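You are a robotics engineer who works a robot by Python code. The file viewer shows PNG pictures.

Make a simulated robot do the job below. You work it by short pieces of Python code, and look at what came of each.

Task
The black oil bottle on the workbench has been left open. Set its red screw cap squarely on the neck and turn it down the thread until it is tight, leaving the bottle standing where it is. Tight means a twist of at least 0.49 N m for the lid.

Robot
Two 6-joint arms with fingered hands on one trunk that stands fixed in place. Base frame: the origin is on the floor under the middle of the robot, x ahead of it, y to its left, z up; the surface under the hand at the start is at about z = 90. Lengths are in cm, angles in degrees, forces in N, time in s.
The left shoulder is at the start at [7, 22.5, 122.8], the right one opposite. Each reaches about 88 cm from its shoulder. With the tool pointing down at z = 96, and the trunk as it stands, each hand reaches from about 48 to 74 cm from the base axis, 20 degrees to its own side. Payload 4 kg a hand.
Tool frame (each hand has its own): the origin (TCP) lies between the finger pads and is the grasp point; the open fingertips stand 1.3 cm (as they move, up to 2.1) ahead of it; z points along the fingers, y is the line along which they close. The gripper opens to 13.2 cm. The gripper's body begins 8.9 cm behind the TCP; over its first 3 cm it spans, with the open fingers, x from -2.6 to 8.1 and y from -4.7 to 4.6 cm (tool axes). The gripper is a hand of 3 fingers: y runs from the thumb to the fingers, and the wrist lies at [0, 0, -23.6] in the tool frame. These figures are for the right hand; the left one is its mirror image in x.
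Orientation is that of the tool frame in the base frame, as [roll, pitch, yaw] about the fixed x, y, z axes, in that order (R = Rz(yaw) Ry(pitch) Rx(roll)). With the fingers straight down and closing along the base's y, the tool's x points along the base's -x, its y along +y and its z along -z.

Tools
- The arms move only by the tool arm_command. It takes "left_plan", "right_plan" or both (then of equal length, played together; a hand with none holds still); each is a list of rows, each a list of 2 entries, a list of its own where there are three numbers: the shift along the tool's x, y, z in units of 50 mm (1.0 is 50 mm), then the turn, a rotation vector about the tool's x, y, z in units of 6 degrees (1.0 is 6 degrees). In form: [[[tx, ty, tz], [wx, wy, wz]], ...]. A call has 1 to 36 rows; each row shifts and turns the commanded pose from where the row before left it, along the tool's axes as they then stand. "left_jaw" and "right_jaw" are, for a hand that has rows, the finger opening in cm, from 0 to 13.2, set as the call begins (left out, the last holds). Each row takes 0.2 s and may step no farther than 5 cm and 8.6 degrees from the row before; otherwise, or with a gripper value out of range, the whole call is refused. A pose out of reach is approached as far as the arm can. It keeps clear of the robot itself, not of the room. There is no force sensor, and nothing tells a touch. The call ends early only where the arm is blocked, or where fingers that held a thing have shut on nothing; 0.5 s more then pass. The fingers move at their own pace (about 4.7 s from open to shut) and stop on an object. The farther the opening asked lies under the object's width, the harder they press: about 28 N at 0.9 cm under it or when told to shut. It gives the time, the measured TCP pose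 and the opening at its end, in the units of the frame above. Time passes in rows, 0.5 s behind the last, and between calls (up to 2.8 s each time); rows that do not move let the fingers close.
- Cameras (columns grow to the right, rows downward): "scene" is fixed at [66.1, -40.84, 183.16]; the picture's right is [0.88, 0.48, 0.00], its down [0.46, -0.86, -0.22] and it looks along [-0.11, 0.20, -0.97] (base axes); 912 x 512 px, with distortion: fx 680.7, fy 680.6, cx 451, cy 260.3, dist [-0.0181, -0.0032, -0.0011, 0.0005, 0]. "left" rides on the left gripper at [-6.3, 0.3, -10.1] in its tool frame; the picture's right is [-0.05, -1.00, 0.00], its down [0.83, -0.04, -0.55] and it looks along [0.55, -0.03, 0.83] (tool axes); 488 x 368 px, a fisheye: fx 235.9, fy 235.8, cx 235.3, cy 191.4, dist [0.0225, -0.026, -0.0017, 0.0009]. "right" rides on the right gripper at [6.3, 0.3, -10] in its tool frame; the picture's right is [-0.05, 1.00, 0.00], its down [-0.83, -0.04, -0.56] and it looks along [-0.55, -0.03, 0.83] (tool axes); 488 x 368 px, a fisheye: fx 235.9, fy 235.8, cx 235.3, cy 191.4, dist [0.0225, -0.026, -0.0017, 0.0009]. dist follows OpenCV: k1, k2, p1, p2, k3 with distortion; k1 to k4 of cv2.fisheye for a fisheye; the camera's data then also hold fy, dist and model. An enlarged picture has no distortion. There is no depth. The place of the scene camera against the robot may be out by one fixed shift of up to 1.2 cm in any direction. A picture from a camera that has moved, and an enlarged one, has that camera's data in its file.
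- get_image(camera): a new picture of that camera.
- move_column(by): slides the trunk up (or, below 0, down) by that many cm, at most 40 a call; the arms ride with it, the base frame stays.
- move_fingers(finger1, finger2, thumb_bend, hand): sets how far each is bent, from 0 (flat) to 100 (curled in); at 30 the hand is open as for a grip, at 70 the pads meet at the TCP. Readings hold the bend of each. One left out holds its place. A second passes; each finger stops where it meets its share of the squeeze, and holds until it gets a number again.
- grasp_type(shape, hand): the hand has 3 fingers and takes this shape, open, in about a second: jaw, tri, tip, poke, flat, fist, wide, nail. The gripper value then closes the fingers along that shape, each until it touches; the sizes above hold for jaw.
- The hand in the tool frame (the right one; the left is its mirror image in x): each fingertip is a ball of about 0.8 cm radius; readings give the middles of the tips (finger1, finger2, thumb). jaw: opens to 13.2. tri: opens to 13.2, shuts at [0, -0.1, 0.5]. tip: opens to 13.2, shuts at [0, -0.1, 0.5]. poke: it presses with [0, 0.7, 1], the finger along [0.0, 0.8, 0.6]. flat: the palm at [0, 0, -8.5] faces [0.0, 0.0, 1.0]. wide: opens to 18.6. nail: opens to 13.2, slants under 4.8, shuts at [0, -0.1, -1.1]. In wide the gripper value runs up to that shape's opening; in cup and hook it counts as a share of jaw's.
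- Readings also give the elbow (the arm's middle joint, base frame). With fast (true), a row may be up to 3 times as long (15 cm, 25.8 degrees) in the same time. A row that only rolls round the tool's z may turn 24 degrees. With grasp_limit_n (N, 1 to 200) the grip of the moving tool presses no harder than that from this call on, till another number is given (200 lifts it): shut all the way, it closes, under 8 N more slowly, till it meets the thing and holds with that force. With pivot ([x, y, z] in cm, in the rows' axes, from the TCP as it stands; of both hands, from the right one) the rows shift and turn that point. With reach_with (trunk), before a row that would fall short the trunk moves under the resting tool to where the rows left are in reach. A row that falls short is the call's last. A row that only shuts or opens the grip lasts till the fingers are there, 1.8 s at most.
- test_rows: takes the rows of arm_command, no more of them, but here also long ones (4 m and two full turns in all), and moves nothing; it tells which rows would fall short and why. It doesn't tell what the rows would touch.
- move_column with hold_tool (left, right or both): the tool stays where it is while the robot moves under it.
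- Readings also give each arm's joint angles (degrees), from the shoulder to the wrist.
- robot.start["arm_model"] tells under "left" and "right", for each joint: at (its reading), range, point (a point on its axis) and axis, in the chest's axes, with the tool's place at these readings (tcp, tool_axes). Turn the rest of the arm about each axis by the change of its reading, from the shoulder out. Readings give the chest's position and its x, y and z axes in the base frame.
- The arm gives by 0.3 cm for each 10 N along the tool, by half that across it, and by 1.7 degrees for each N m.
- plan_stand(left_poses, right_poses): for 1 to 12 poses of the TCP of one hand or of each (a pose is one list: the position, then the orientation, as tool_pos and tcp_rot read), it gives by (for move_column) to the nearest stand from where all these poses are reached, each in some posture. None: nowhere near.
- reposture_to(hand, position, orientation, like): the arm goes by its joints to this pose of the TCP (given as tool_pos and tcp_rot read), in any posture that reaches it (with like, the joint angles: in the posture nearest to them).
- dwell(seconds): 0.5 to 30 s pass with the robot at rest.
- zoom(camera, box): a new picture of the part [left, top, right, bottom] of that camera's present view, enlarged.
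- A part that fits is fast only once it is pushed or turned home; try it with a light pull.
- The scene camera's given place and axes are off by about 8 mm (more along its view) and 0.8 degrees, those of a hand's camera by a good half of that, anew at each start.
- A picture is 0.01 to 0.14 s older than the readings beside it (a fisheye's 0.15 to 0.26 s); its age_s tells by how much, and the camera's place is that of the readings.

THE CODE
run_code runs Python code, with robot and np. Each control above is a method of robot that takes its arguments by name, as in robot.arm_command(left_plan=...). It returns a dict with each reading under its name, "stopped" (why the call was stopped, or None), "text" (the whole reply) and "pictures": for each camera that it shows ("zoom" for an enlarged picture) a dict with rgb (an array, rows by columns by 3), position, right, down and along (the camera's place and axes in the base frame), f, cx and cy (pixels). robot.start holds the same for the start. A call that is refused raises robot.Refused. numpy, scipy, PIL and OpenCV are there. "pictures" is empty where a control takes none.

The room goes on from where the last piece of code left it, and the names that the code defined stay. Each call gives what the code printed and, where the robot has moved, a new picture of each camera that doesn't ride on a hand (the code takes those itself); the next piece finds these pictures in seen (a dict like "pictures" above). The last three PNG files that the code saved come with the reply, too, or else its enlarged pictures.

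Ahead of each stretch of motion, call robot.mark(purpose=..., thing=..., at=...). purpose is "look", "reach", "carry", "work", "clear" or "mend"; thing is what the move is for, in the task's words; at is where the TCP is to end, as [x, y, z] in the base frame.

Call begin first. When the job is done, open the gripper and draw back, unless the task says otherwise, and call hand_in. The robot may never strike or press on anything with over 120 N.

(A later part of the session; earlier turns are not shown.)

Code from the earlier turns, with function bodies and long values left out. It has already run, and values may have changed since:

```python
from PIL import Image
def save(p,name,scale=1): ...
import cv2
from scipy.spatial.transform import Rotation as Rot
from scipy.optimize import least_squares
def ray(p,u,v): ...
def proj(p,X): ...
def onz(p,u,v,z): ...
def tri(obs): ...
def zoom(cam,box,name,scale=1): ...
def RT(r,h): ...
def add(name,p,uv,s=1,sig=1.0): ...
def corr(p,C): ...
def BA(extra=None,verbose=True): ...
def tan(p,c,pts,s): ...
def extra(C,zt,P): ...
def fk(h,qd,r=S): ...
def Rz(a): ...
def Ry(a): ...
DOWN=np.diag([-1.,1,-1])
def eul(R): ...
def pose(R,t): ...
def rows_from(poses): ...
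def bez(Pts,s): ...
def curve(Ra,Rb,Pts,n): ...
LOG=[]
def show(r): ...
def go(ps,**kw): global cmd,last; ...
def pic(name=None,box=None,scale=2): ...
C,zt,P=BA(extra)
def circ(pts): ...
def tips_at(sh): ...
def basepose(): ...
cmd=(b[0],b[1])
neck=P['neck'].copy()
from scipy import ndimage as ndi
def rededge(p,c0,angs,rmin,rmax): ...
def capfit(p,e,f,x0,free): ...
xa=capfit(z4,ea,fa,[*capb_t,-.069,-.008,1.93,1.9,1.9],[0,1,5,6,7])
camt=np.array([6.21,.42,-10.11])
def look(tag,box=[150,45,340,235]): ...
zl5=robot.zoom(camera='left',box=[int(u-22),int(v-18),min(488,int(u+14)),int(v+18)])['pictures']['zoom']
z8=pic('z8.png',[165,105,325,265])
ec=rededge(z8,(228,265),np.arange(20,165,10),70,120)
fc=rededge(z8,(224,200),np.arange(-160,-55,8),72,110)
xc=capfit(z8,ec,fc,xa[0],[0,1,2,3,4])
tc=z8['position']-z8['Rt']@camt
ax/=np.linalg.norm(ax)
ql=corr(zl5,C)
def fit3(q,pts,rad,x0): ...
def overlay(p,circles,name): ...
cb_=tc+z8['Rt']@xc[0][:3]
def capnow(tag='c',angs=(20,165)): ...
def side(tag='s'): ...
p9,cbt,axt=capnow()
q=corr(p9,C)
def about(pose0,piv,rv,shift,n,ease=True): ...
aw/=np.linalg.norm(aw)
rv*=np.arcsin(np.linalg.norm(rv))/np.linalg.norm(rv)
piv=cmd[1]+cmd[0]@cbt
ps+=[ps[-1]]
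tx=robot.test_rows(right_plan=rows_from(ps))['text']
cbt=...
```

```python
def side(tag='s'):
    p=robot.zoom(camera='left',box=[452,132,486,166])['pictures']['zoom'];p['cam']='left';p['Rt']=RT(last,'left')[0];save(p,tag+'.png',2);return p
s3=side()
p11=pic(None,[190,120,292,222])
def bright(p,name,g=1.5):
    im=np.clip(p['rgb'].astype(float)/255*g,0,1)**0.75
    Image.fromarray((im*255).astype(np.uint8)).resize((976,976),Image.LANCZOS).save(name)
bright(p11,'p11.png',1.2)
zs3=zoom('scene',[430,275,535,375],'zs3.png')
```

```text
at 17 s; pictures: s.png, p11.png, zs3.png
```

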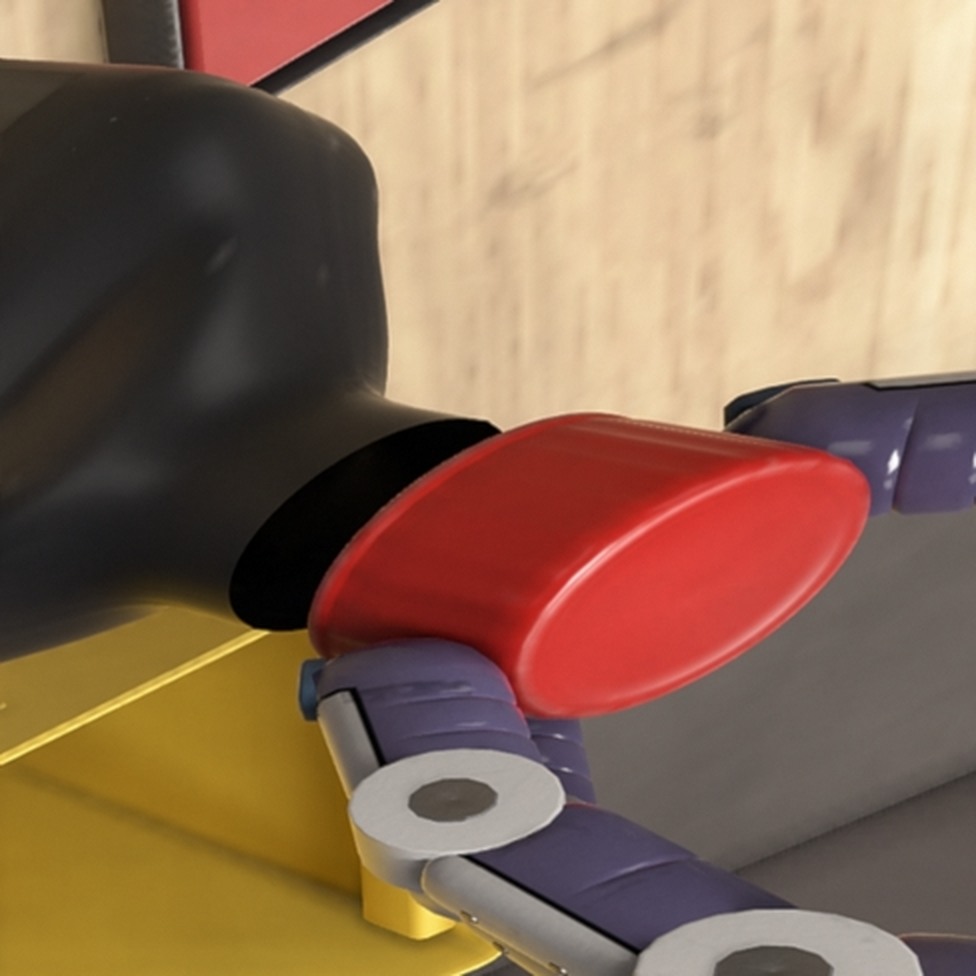

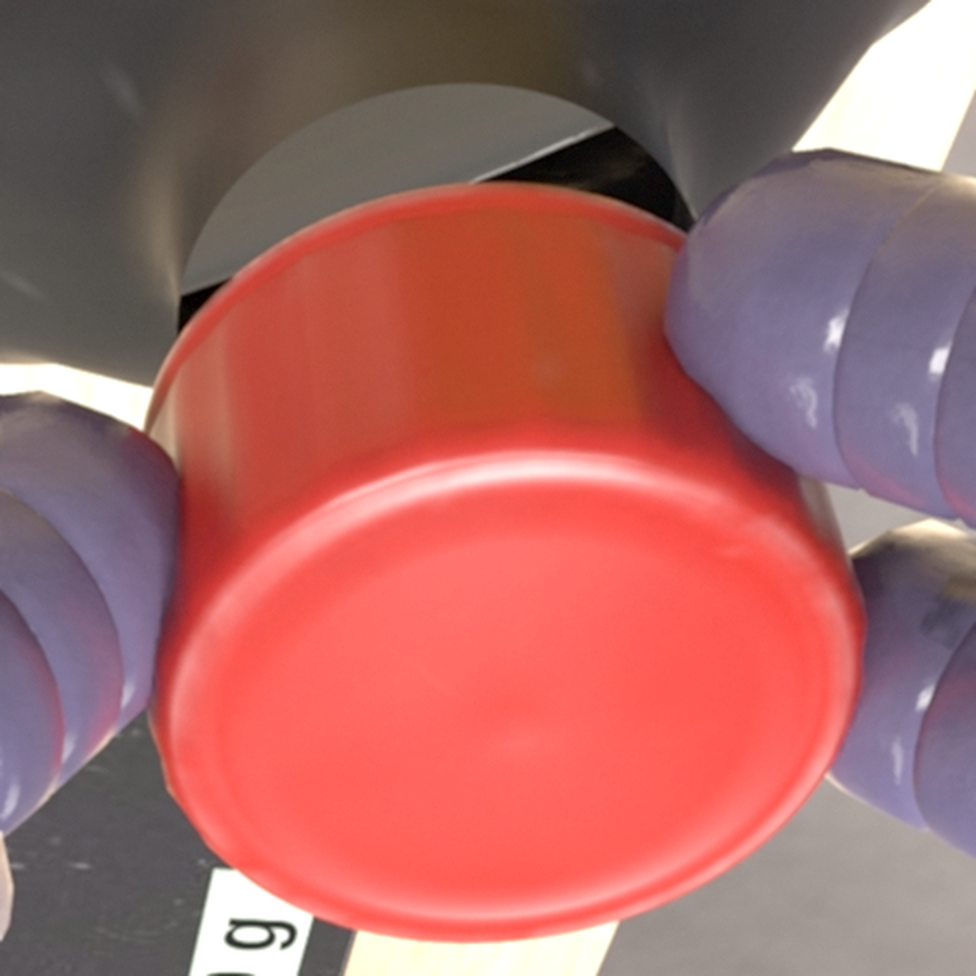

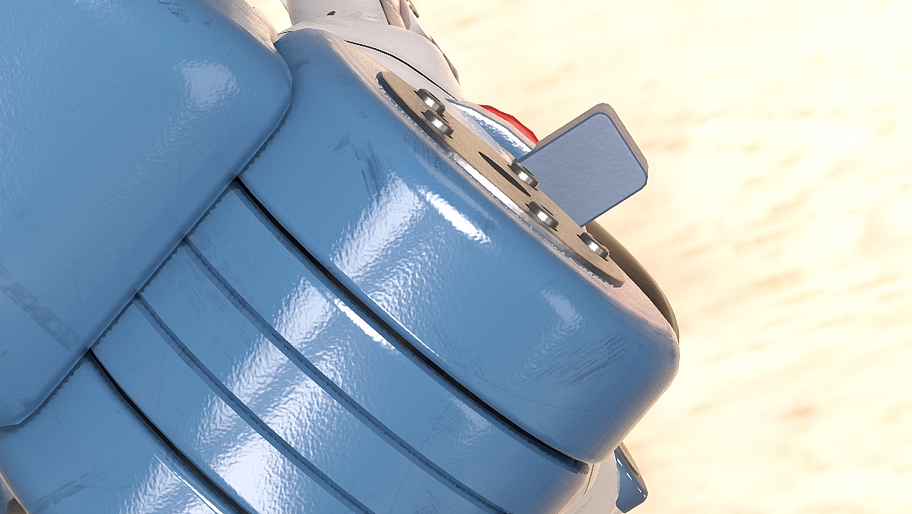

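```python
def joint(views,show_=True):
    D=[]
    for p,rimp,botp,topp in views:
        q=corr(p,C);f=lambda L:np.array([ray(q,u/2-.25,v/2-.25)[1] for u,v in L]).reshape(-1,3)
        D.append((q['position'],f(rimp),f(botp),f(topp)))
    def cres(o,d,c,ax,rad):
        t=((c-o)@ax)/(d@ax);return np.linalg.norm(o+d*t[:,None]-c,axis=1)-rad
    def res(x):
        c=neck+x[:3];ax=np.r_[x[3:5],1];ax/=np.linalg.norm(ax);r=[]
        for i,(o,a,b_,t_) in enumerate(D):
            s=x[9+3*i:12+3*i];o=o+s
            r+=list(cres(o,a,neck,np.array([0,0,1.]),x[5])/.012)+list(cres(o,b_,c,ax,x[6])/.012)+list(cres(o,t_,c+ax*x[8],ax,x[7])/.025)+list(s/.2)
        r+=[(x[5]-1.70)/.015,(x[6]-1.935)/.015,(x[7]-1.87)/.04,(x[8]-1.97)/.06]
        return np.array(r)
    s=least_squares(res,np.r_[0,0,1.5,0,0,1.7,1.93,1.87,1.97,np.zeros(3*len(D))]);sd=np.sqrt(np.diag(np.linalg.inv(s.jac.T@s.jac)))
    print('offset',s.x[:3],sd[:3],'tilt',s.x[3:5],sd[3:5],'\n dims',s.x[5:9],'cam shifts',s.x[9:],'rms',s.fun.std());return s.x
VL=(s3,[(230,598),(238,565),(265,522),(305,485),(355,452),(410,428),(460,419),(488,421),(240,622),(275,631),(300,630)],
[(308,622),(318,587),(345,547),(390,503),(445,462),(500,433),(550,416),(585,413),(315,648)],
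[(870,495),(862,535),(830,580),(780,628),(715,672),(650,702),(590,716),(550,718),(850,462)])
VR=(p11,[(177,325),(184,275),(215,212),(270,155),(340,110),(410,87),(470,82),(540,93),(610,123),(660,168),(692,222)],
[(146,420),(165,360),(205,305),(270,249),(350,207),(430,186),(500,181),(580,190),(650,214),(685,232)],
[(149,720),(166,783),(215,850),(280,900),(360,931),(470,942),(580,931),(680,899),(760,848),(825,778),(860,690),(863,620)])
xj=joint([VL,VR])
```

```text
offset [0.081 0.13  1.236] [0.008 0.01  0.013] tilt [ 0.033 -0.011] [0.005 0.006] 
 dims [1.684 1.953 1.873 2.125] cam shifts [ 0.281 -0.041 -0.17   0.155  0.018 -0.199] rms 0.9005277726098322
at 17 s; pictures: none, as the robot has not moved
```

```python
aw=np.array([.028,-.008,1]);aw/=np.linalg.norm(aw);rv=np.cross(aw,[0,0,1])
cbt=np.array([-.28,-.03,1.58])
piv=cmd[1]+cmd[0]@cbt
ps=about(cmd,piv,rv,[-.1,-.11,.6],4);ps+=[ps[-1]]
r=go(ps);s4=side()
p12=pic(None,[190,120,292,222]);bright(p12,'p12.png',1.2)
tc=p12['position']-p12['Rt']@camt;print(tc,(tc+p12['tt'])/2-cmd[1])
```

```text
t 18.7 stopped None
   right_tool_pos [65.05, -33.58, 114.44]
   right_tcp_rot [174.9, 12.1, -120.3]
   right_opening 3.11
   right_bend [64.0, 59.0, 60.0]
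   right_fingertips [[1.2, 1.93, 0.5], [-1.18, 2.48, 0.66], [0.02, -2.22, 0.26]]
   right_joint angles [135.4, 18.2, 0.0, 56.4, 0.4, -77.7, -163.4]
   chest position [2.4, -0.16, 122.87]
   cmd [ 65.06  -33.508 114.27 ] [ 175.102   12.21  -120.568] rot err [0.005 0.226 0.311] chest ax [0.9998, 0.0, -0.0194]
[ 65.088 -33.526 114.379] [ 0.009 -0.045  0.139]
at 19 s; pictures: scene, s.png, p12.png
```

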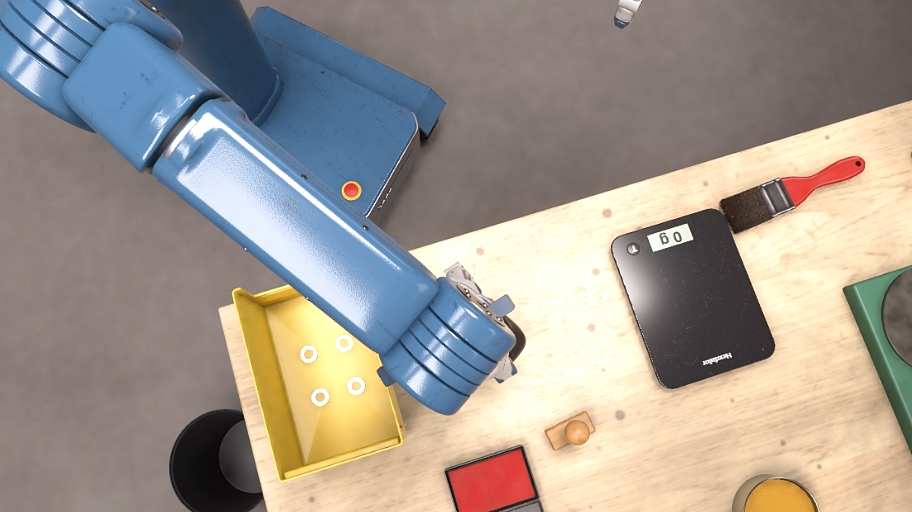

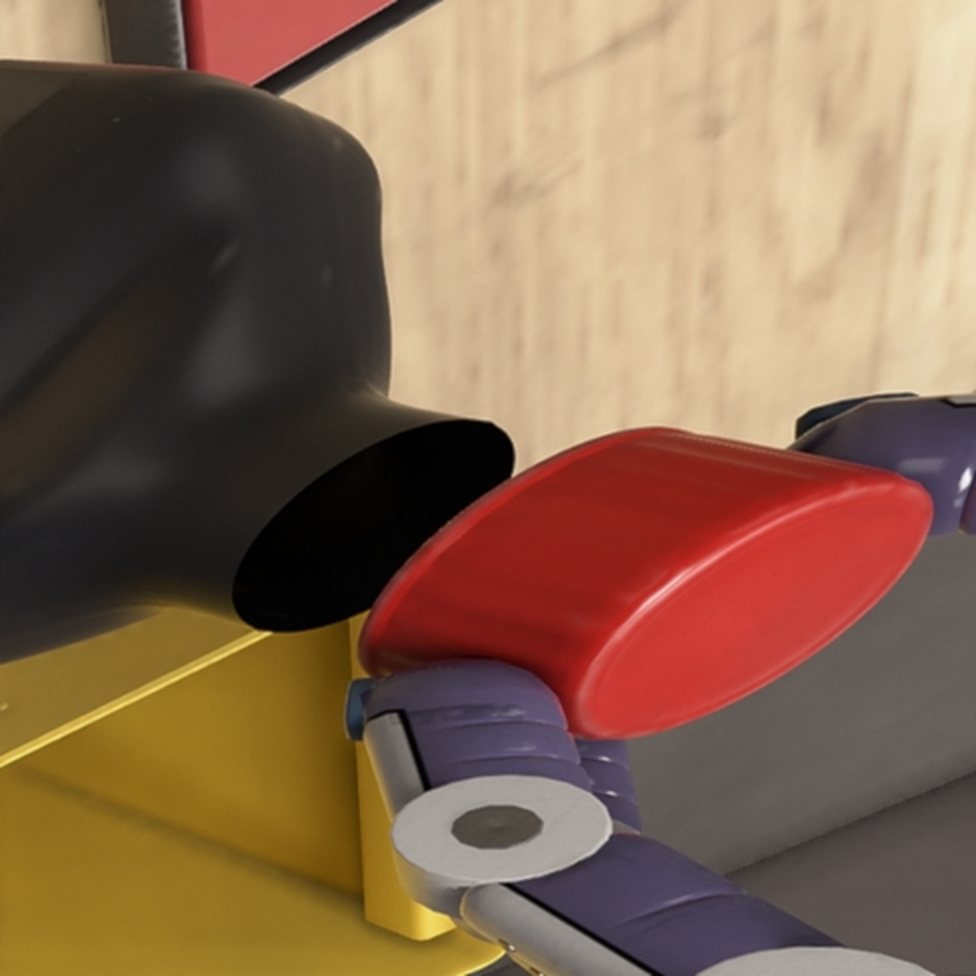

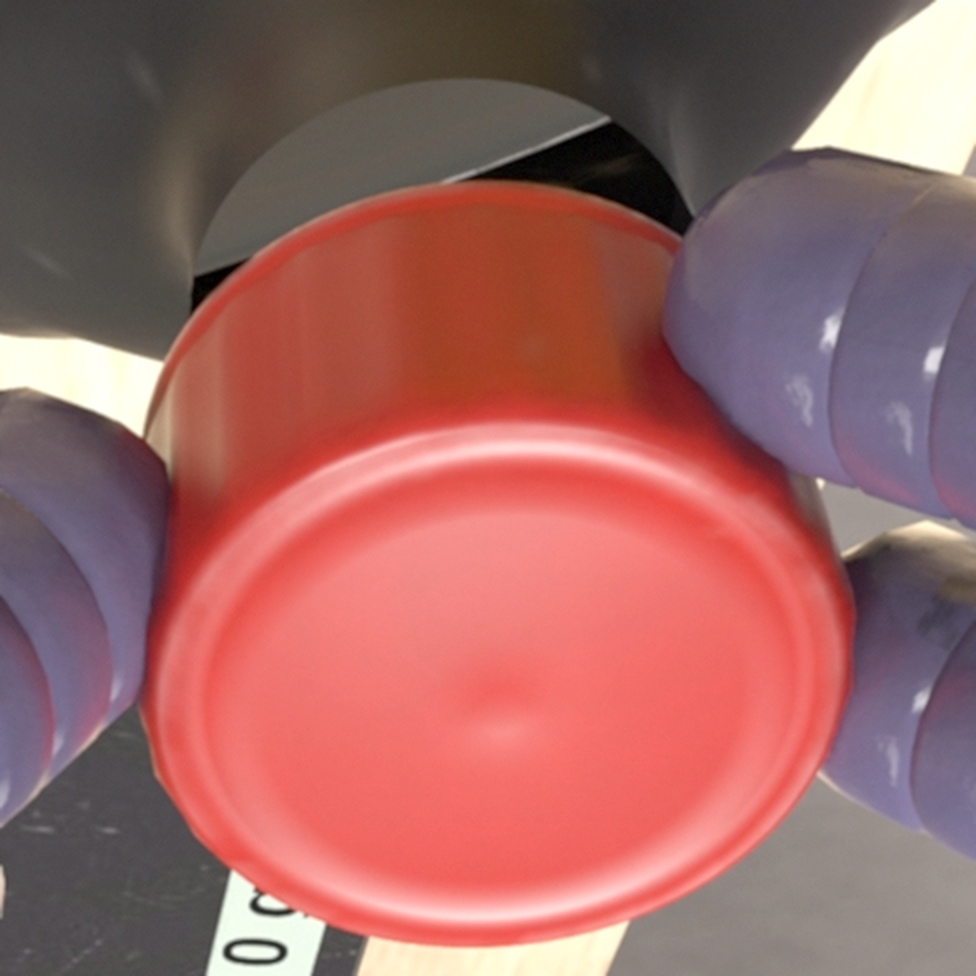

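```python
VL=(s4,[(233,598),(241,565),(268,522),(308,485),(358,452),(413,428),(463,419),(491,422),(514,452),(243,622),(278,632),(330,624),(360,612)],
[(358,647),(370,611),(400,570),(450,522),(510,480),(570,449),(620,431),(655,427),(366,672)],
[(933,510),(922,548),(885,595),(830,643),(765,686),(700,719),(640,736),(600,738),(915,481)])
VR=(p12,[(189,312),(195,262),(225,202),(275,148),(340,106),(405,84),(465,78),(535,88),(605,117),(655,160),(692,220)],
[(145,430),(163,362),(203,304),(268,247),(348,205),(425,184),(495,179),(575,188),(645,213),(680,232)],
[(139,710),(156,775),(193,835),(275,900),(365,936),(465,946),(570,935),(670,901),(750,850),(815,778),(850,690),(854,620)])
xj=joint([VL,VR])
print('cap in tool',p12['Rt'].T@(neck+xj[:3]-xj[12:15]-tc))
```

```text
offset [ 0.027 -0.049  1.69 ] [0.007 0.01  0.013] tilt [-0.012 -0.067] [0.004 0.006] 
 dims [1.682 1.951 1.872 2.093] cam shifts [ 0.192 -0.002 -0.115  0.129  0.087 -0.105] rms 0.723869196786173
cap in tool [-0.322 -0.025  1.656]
at 19 s; pictures: none, as the robot has not moved
```

```python
cbt=np.array([-.322,-.025,1.656])
aw=np.array([-.012,-.064,1]);aw/=np.linalg.norm(aw);rv=np.cross(aw,[0,0,1])
piv=cmd[1]+cmd[0]@cbt
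ps=about(cmd,piv,rv,[-.03,.04,-.25],4);ps+=[ps[-1]]
r=go(ps);s5=side()
p13=pic(None,[190,120,292,222]);bright(p13,'p13.png',1.2)
tc=p13['position']-p13['Rt']@camt;print(tc,(tc+p13['tt'])/2-cmd[1])
```

```text
t 19.7 stopped None
   right_tool_pos [65.13, -33.38, 114.09]
   right_tcp_rot [176.2, 8.5, -120.2]
   right_opening 3.11
   right_bend [64.0, 59.0, 60.0]
   right_fingertips [[1.2, 1.93, 0.5], [-1.18, 2.48, 0.66], [0.02, -2.22, 0.26]]
   right_joint angles [135.3, 16.3, 0.0, 56.9, -2.1, -77.0, -161.4]
   chest position [2.36, -0.15, 122.88]
   cmd [ 65.048 -33.368 114.06 ] [ 176.386    8.708 -120.335] rot err [-0.087  0.264  0.163] chest ax [0.9998, 0.0, -0.019]
[ 65.185 -33.223 114.043] [0.109 0.066 0.006]
at 20 s; pictures: scene, s.png, p13.png
```

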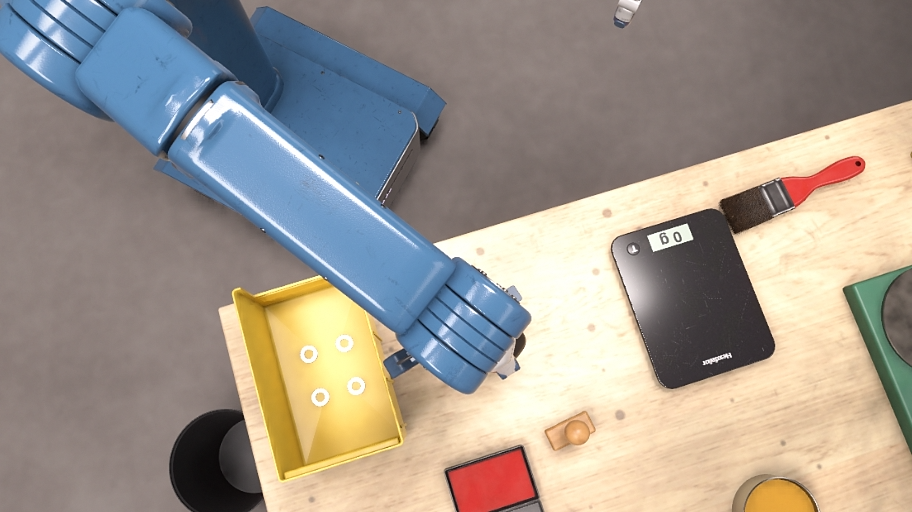

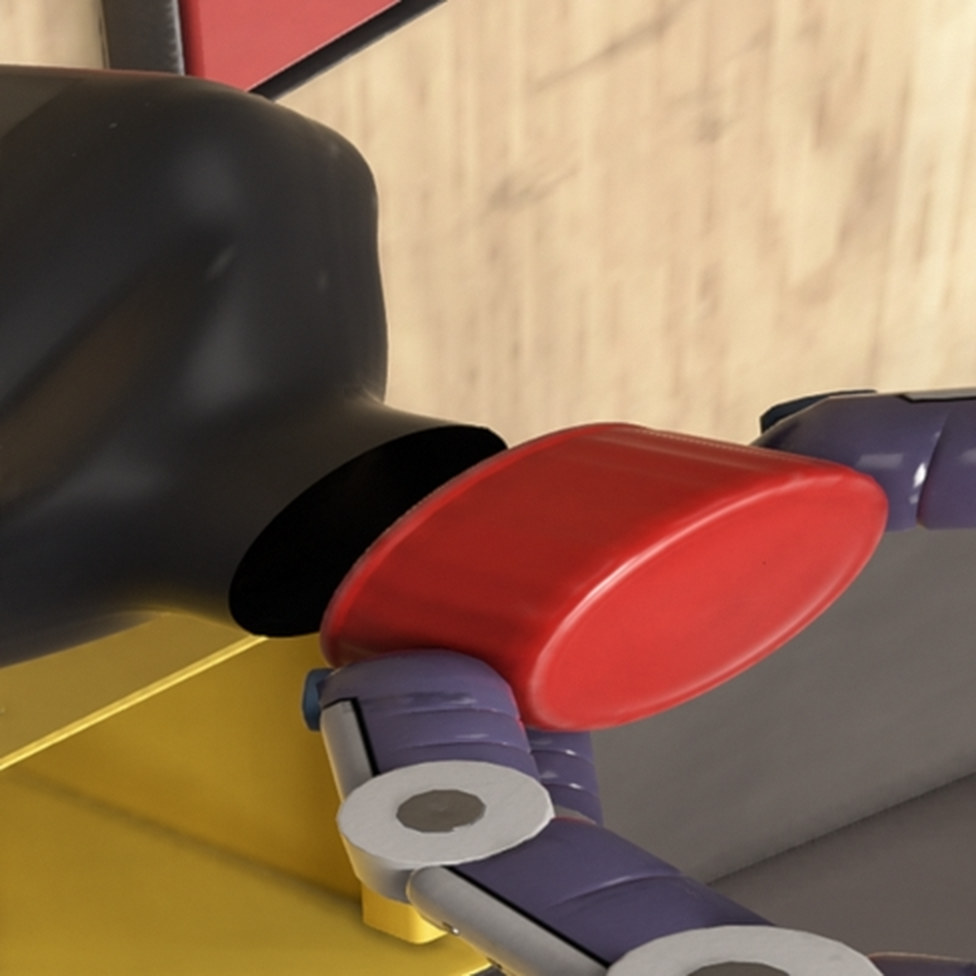

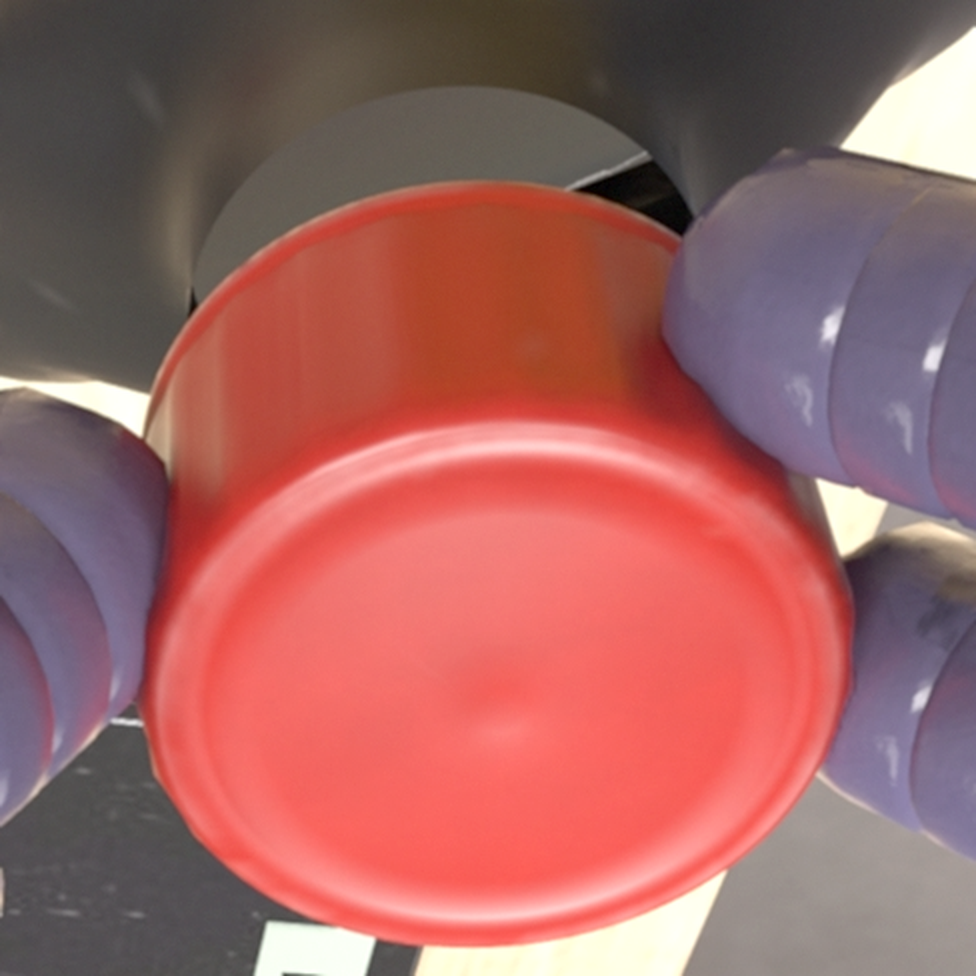

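```python
VL=(s5,[(229,603),(237,570),(264,527),(304,490),(354,457),(409,433),(459,424),(487,427),(507,446),(239,627),(274,637),(318,632)],
[(321,634),(331,599),(358,559),(405,514),(460,473),(515,445),(570,426),(605,422),(329,662)],
[(888,505),(879,546),(846,591),(796,639),(730,684),(665,714),(605,729),(562,731),(868,474)])
VR=(p13,[(188,312),(196,264),(225,211),(275,157),(340,114),(405,92),(465,86),(535,95),(605,121),(655,161),(692,217)],VR[2],VR[3])
xj=joint([VL,VR])
print('cap in tool',p13['Rt'].T@(neck+xj[:3]-xj[12:15]-tc))
```

```text
offset [0.063 0.093 1.413] [0.008 0.01  0.013] tilt [ 0.023 -0.006] [0.005 0.006] 
 dims [1.687 1.959 1.874 2.079] cam shifts [ 0.291 -0.111 -0.229  0.091  0.032 -0.022] rms 0.8529813133444486
cap in tool [-0.319 -0.02   1.638]
at 20 s; pictures: none, as the robot has not moved
```

```python
for c_,r_ in LOG[3:]: print(c_[1]+c_[0]@cbt)
aw=np.array([.015,-.004,1]);aw/=np.linalg.norm(aw);rv=np.cross(aw,[0,0,1])
piv=cmd[1]+cmd[0]@cbt
ps=about(cmd,piv,rv,[-.06,-.09,-.03],2)
ps+=about(ps[-1],piv,[0,0,0],[0,0,-.55],4)[1:];ps+=[ps[-1]]
robot.mark(purpose='carry',thing='red screw cap',at=(ps[-1][1]-[0,0,.5]).round(1).tolist())
r=go(ps);s6=side()
p14=pic(None,[190,120,292,222]);bright(p14,'p14.png',1.2)
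tc=p14['position']-p14['Rt']@camt;print(tc,(tc+p14['tt'])/2-cmd[1])
```

```text
[ 65.394 -32.693 114.544]
[ 65.324 -32.733 110.344]
[ 65.324 -32.733 111.744]
[ 65.395 -32.767 112.124]
[ 65.297 -32.877 112.724]
[ 65.267 -32.837 112.474]
t 21.4 stopped None
   right_tool_pos [65.02, -33.34, 113.56]
   right_tcp_rot [176.8, 8.7, -120.3]
   right_opening 3.11
   right_bend [64.0, 59.0, 60.0]
   right_fingertips [[1.2, 1.93, 0.5], [-1.18, 2.48, 0.66], [0.02, -2.22, 0.26]]
   right_joint angles [135.9, 16.6, 0.0, 59.0, -2.4, -74.9, -161.1]
   chest position [2.38, -0.16, 122.88]
   cmd [ 64.965 -33.452 113.479] [ 177.254    8.943 -120.202] rot err [ 0.016  0.51  -0.028] chest ax [0.9998, 0.0, -0.0192]
[ 65.104 -33.325 113.558] [0.097 0.119 0.08 ]
at 21 s; pictures: scene, s.png, p14.png
```

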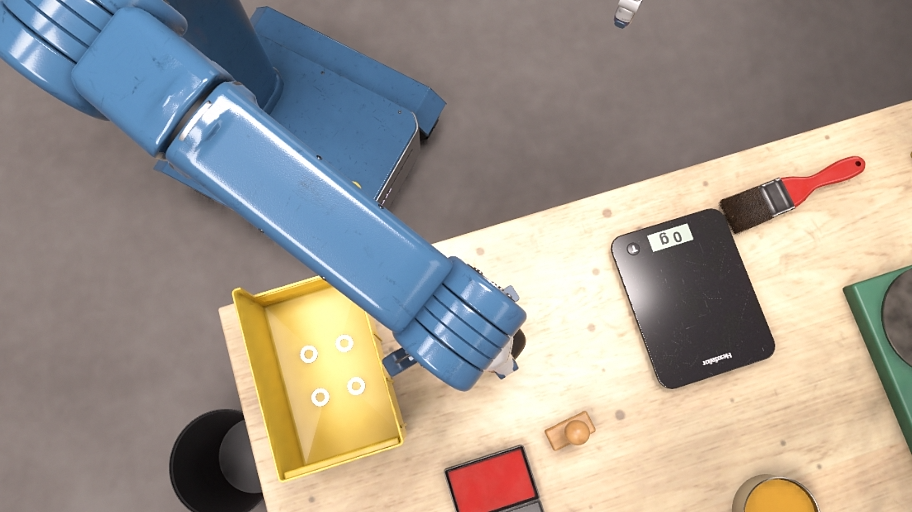

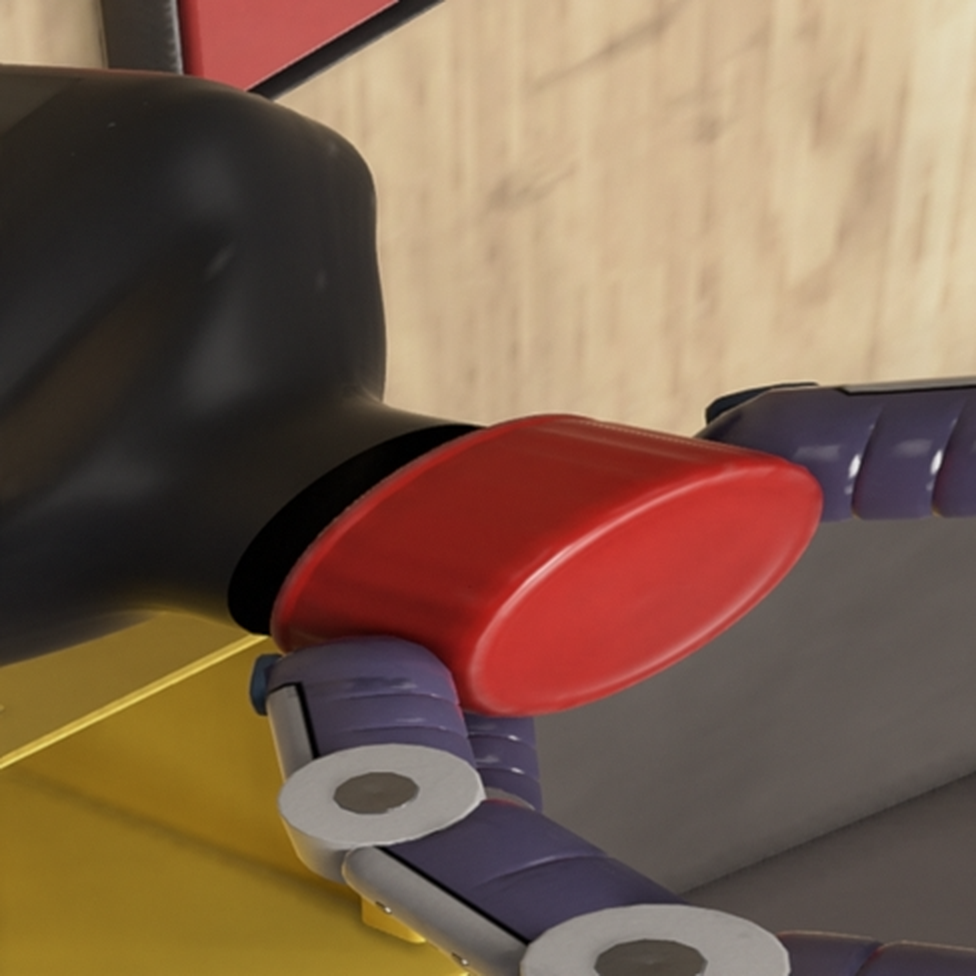

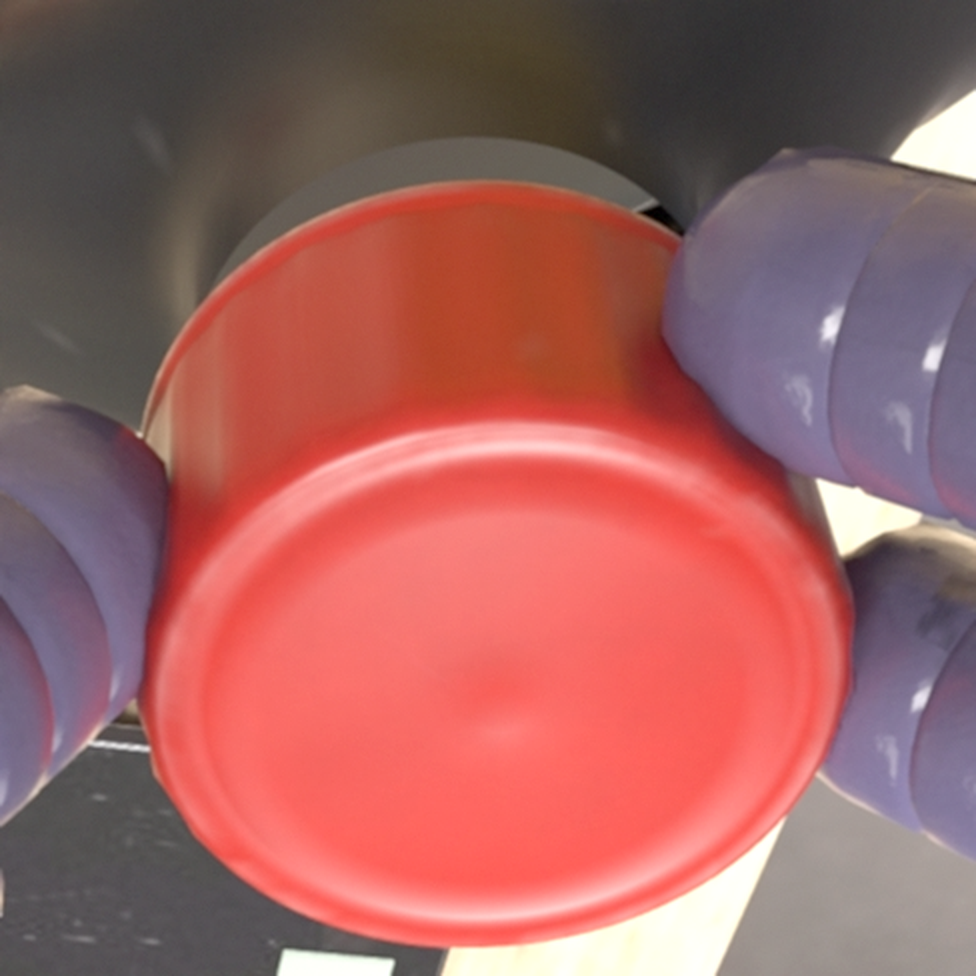

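```python
def both():
    s=side();p=pic(None,[190,120,292,222]);bright(p,'p.png',1.2)
    tc=p['position']-p['Rt']@camt;print('   tool by cam',tc,'err',(tc+p['tt'])/2-cmd[1]);return s,p
ps=about(cmd,piv,[0,0,0],[0,0,-.7],4);ps+=[ps[-1]]
r=go(ps);s7,p15=both()
```

```text
t 22.6 stopped None
   right_tool_pos [64.99, -33.48, 112.92]
   right_tcp_rot [176.8, 8.7, -120.3]
   right_opening 3.11
   right_bend [64.0, 59.0, 60.0]
   right_fingertips [[1.2, 1.93, 0.5], [-1.18, 2.48, 0.66], [0.02, -2.22, 0.26]]
   right_joint angles [135.7, 16.8, 0.0, 59.8, -2.5, -73.9, -161.2]
   chest position [2.38, -0.15, 122.88]
   cmd [ 64.965 -33.452 112.779] [ 177.254    8.943 -120.202] rot err [ 0.016  0.51  -0.028] chest ax [0.9998, 0.0, -0.0192]
   tool by cam [ 65.074 -33.485 112.988] err [ 0.067 -0.031  0.175]
at 23 s; pictures: scene, s.png, p.png
```

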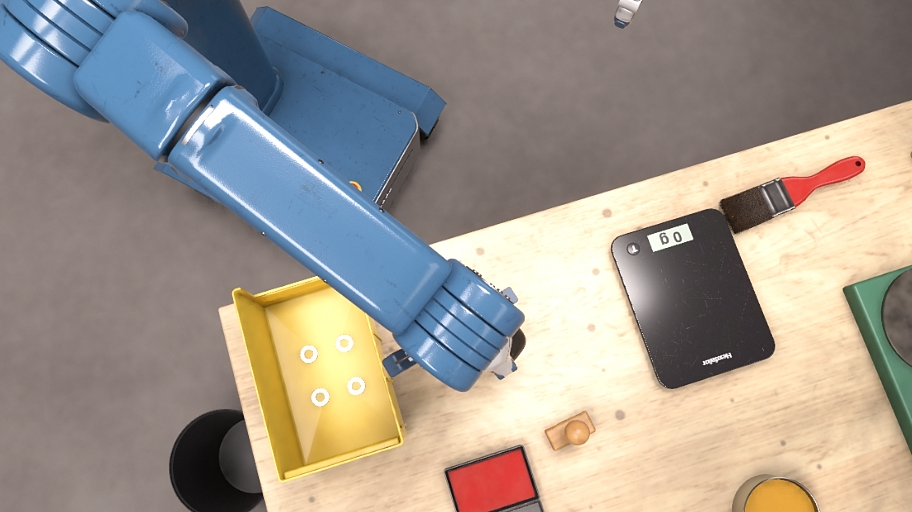

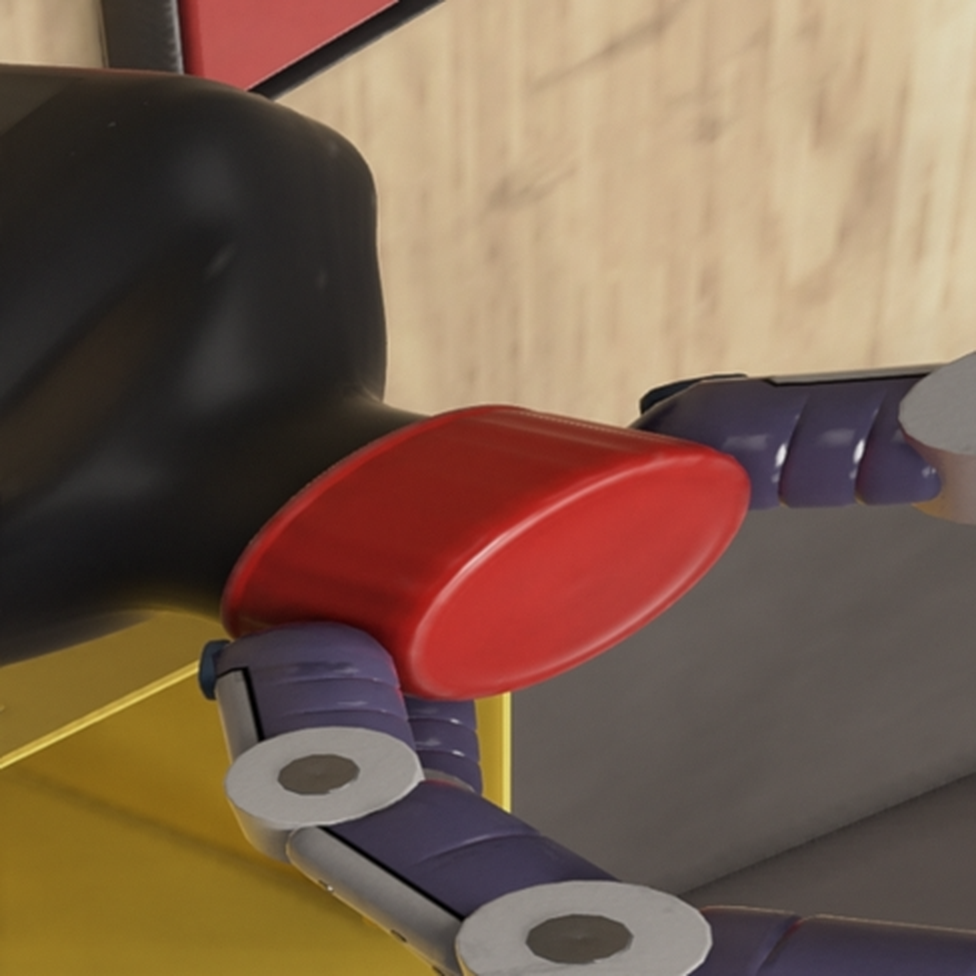

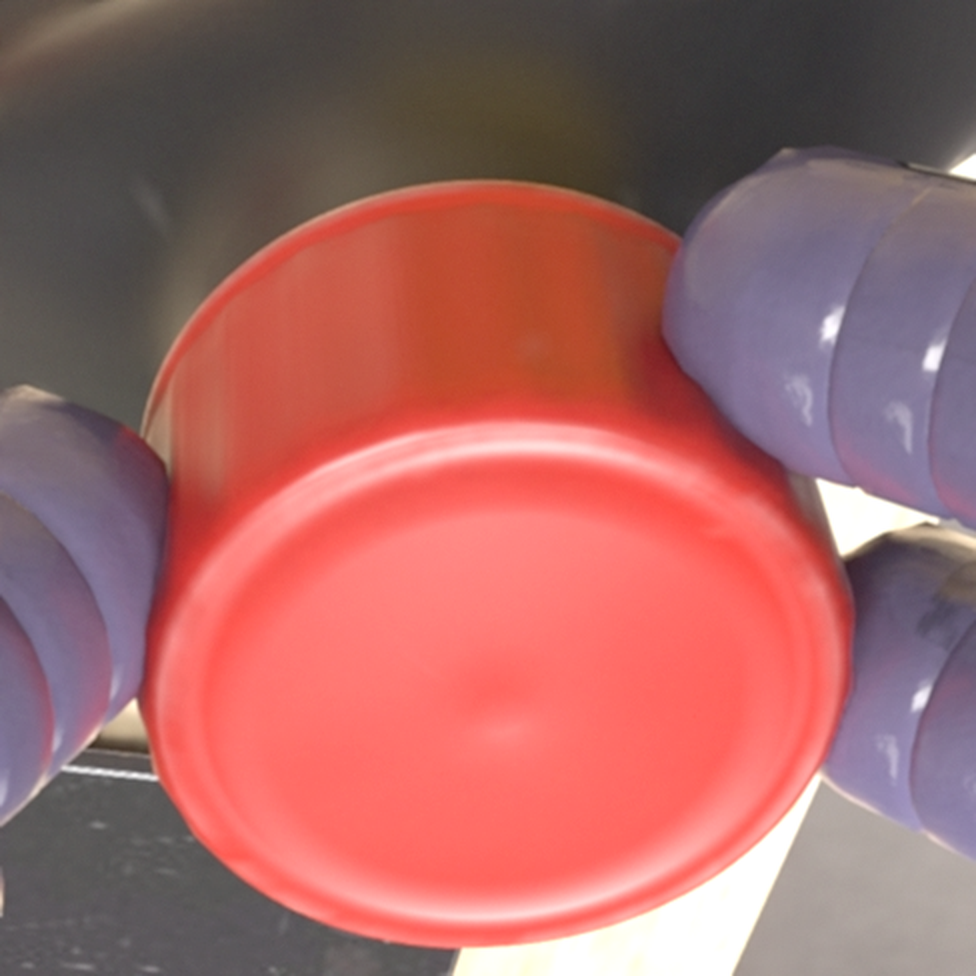

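```python
ps=about(cmd,piv,[0,0,0],[0,0,-.42],3);ps+=[ps[-1]]
r=go(ps);s8,p16=both()
```

```text
t 23.5 stopped None
   right_tool_pos [64.86, -33.45, 112.47]
   right_tcp_rot [176.8, 8.7, -120.3]
   right_opening 3.06
   right_bend [64.0, 59.0, 60.0]
   right_fingertips [[1.2, 1.93, 0.5], [-1.21, 2.54, 0.57], [0.02, -2.22, 0.26]]
   right_joint angles [135.3, 16.7, 0.0, 59.9, -2.5, -73.5, -161.3]
   chest position [2.3, -0.04, 122.78]
   cmd [ 64.965 -33.452 112.359] [ 177.254    8.943 -120.202] rot err [ 0.016  0.51  -0.028] chest ax [0.9998, 0.0, -0.0189]
   tool by cam [ 65.054 -33.335 112.418] err [-0.008  0.059  0.085]
at 24 s; pictures: scene, s.png, p.png
```

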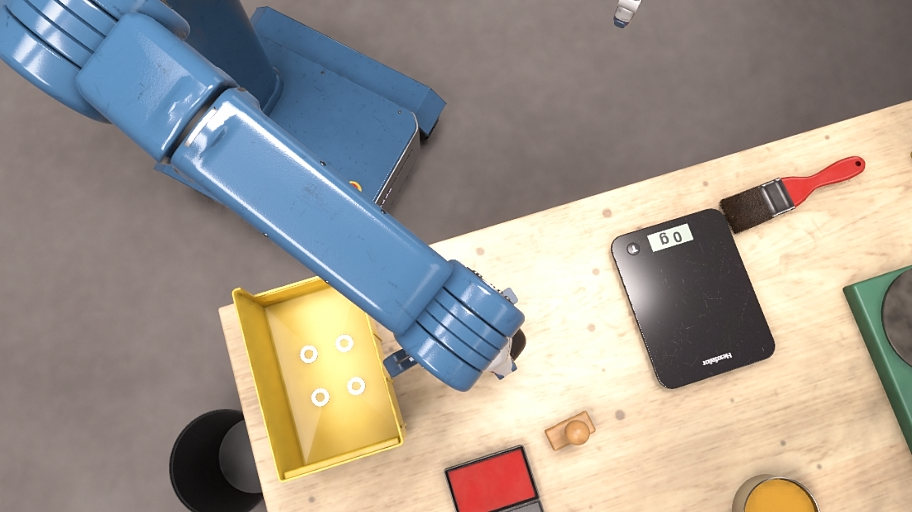

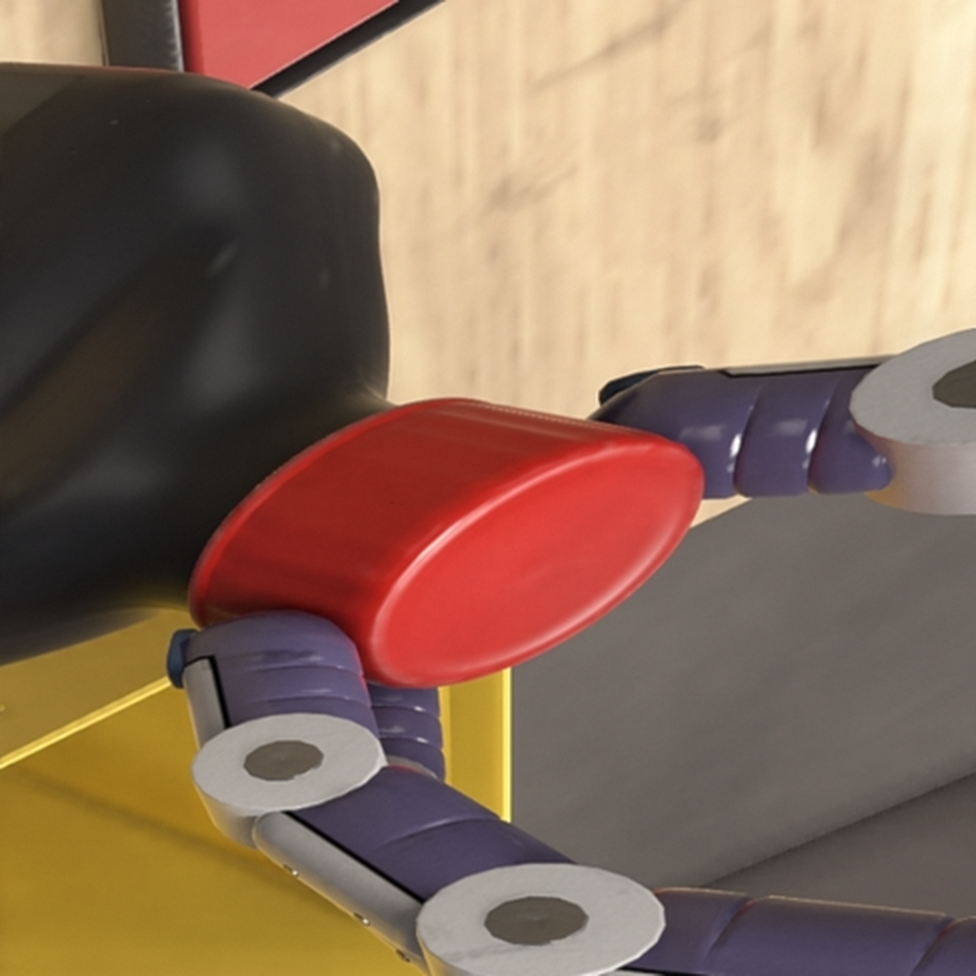

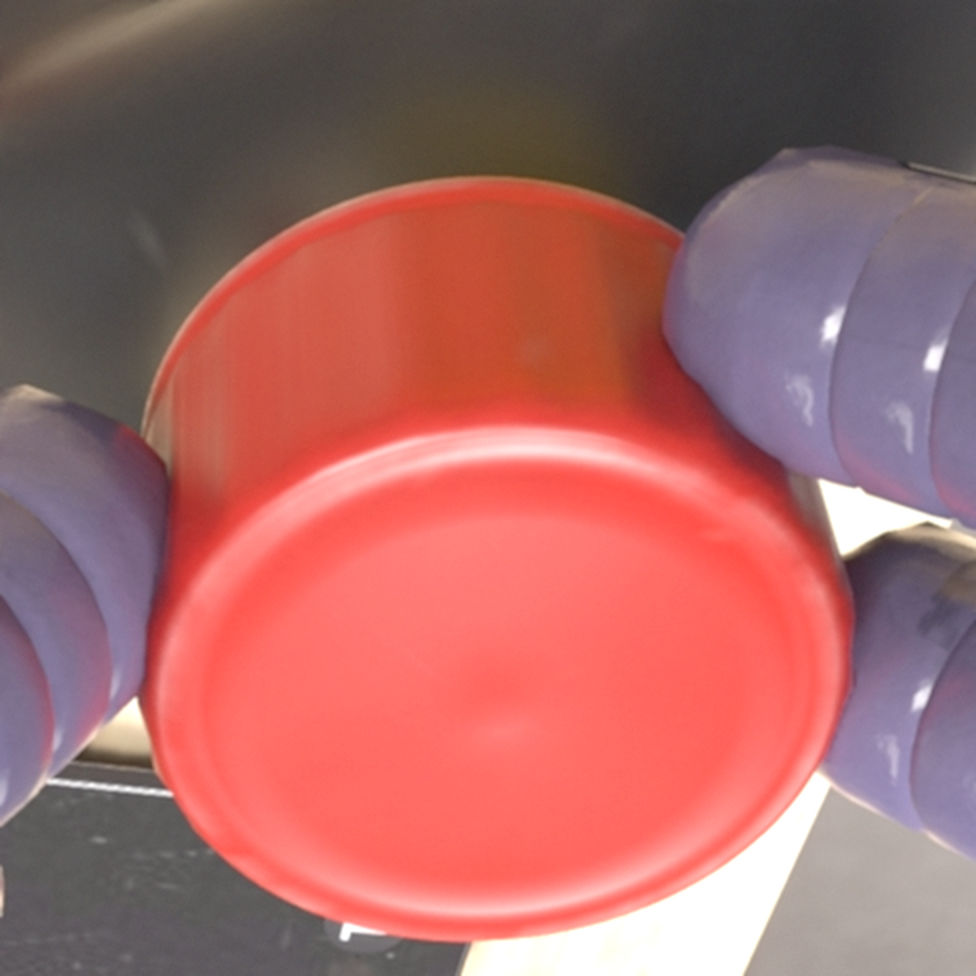

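```python
Rv=Rz(65)@DOWN
axis_xy=np.array([65.27,-32.86])
tv=np.r_[axis_xy,112.55]-Rv@np.array([0,.09,0])
ps=[cmd,cmd]+curve(cmd[0],Rv,[cmd[1],tv],6);ps+=[ps[-1]]
tx=robot.test_rows(right_plan=rows_from(ps))['text'];print(tx)
if tx.startswith('every'):
    robot.mark(purpose='mend',thing='red screw cap',at=tv.round(1).tolist())
    r=go(ps,right_jaw=5.0);s9=side();p17,cbt,axt=capnow();w0=pic('w0.png')
```

```text
every row is in reach
right fingertips at the last pose, as now bent (base frame): [[63.2, -33.2, 112.1], [63.5, -30.7, 112.0], [67.5, -33.9, 112.3]]
t 26.3 stopped None
   right_tool_pos [65.34, -32.88, 112.55]
   right_tcp_rot [179.5, 0.0, -115.0]
   right_opening 5.01
   right_bend [55.0, 55.0, 55.0]
   right_fingertips [[1.18, 3.23, 0.56], [-1.2, 3.3, 0.5], [0.02, -3.36, 0.45]]
   right_joint angles [134.2, 11.7, 0.0, 58.5, -8.1, -74.6, -161.3]
   chest position [2.34, -0.05, 122.78]
   cmd [ 65.352 -32.898 112.55 ] [ 180.    0. -115.] rot err [0.211 0.453 0.   ] chest ax [0.9998, 0.0, -0.0192]
   tool by cam [ 65.525 -32.812 112.647] err [0.081 0.052 0.048]
   cap in tool [ 0.113  0.16   1.562 -0.01   0.012] rms 0.003 bottom [ 65.32  -32.841 111.086] axis [0.001 0.01  1.   ]
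at 26 s; pictures: scene, s.png, c.png, w0.png
```

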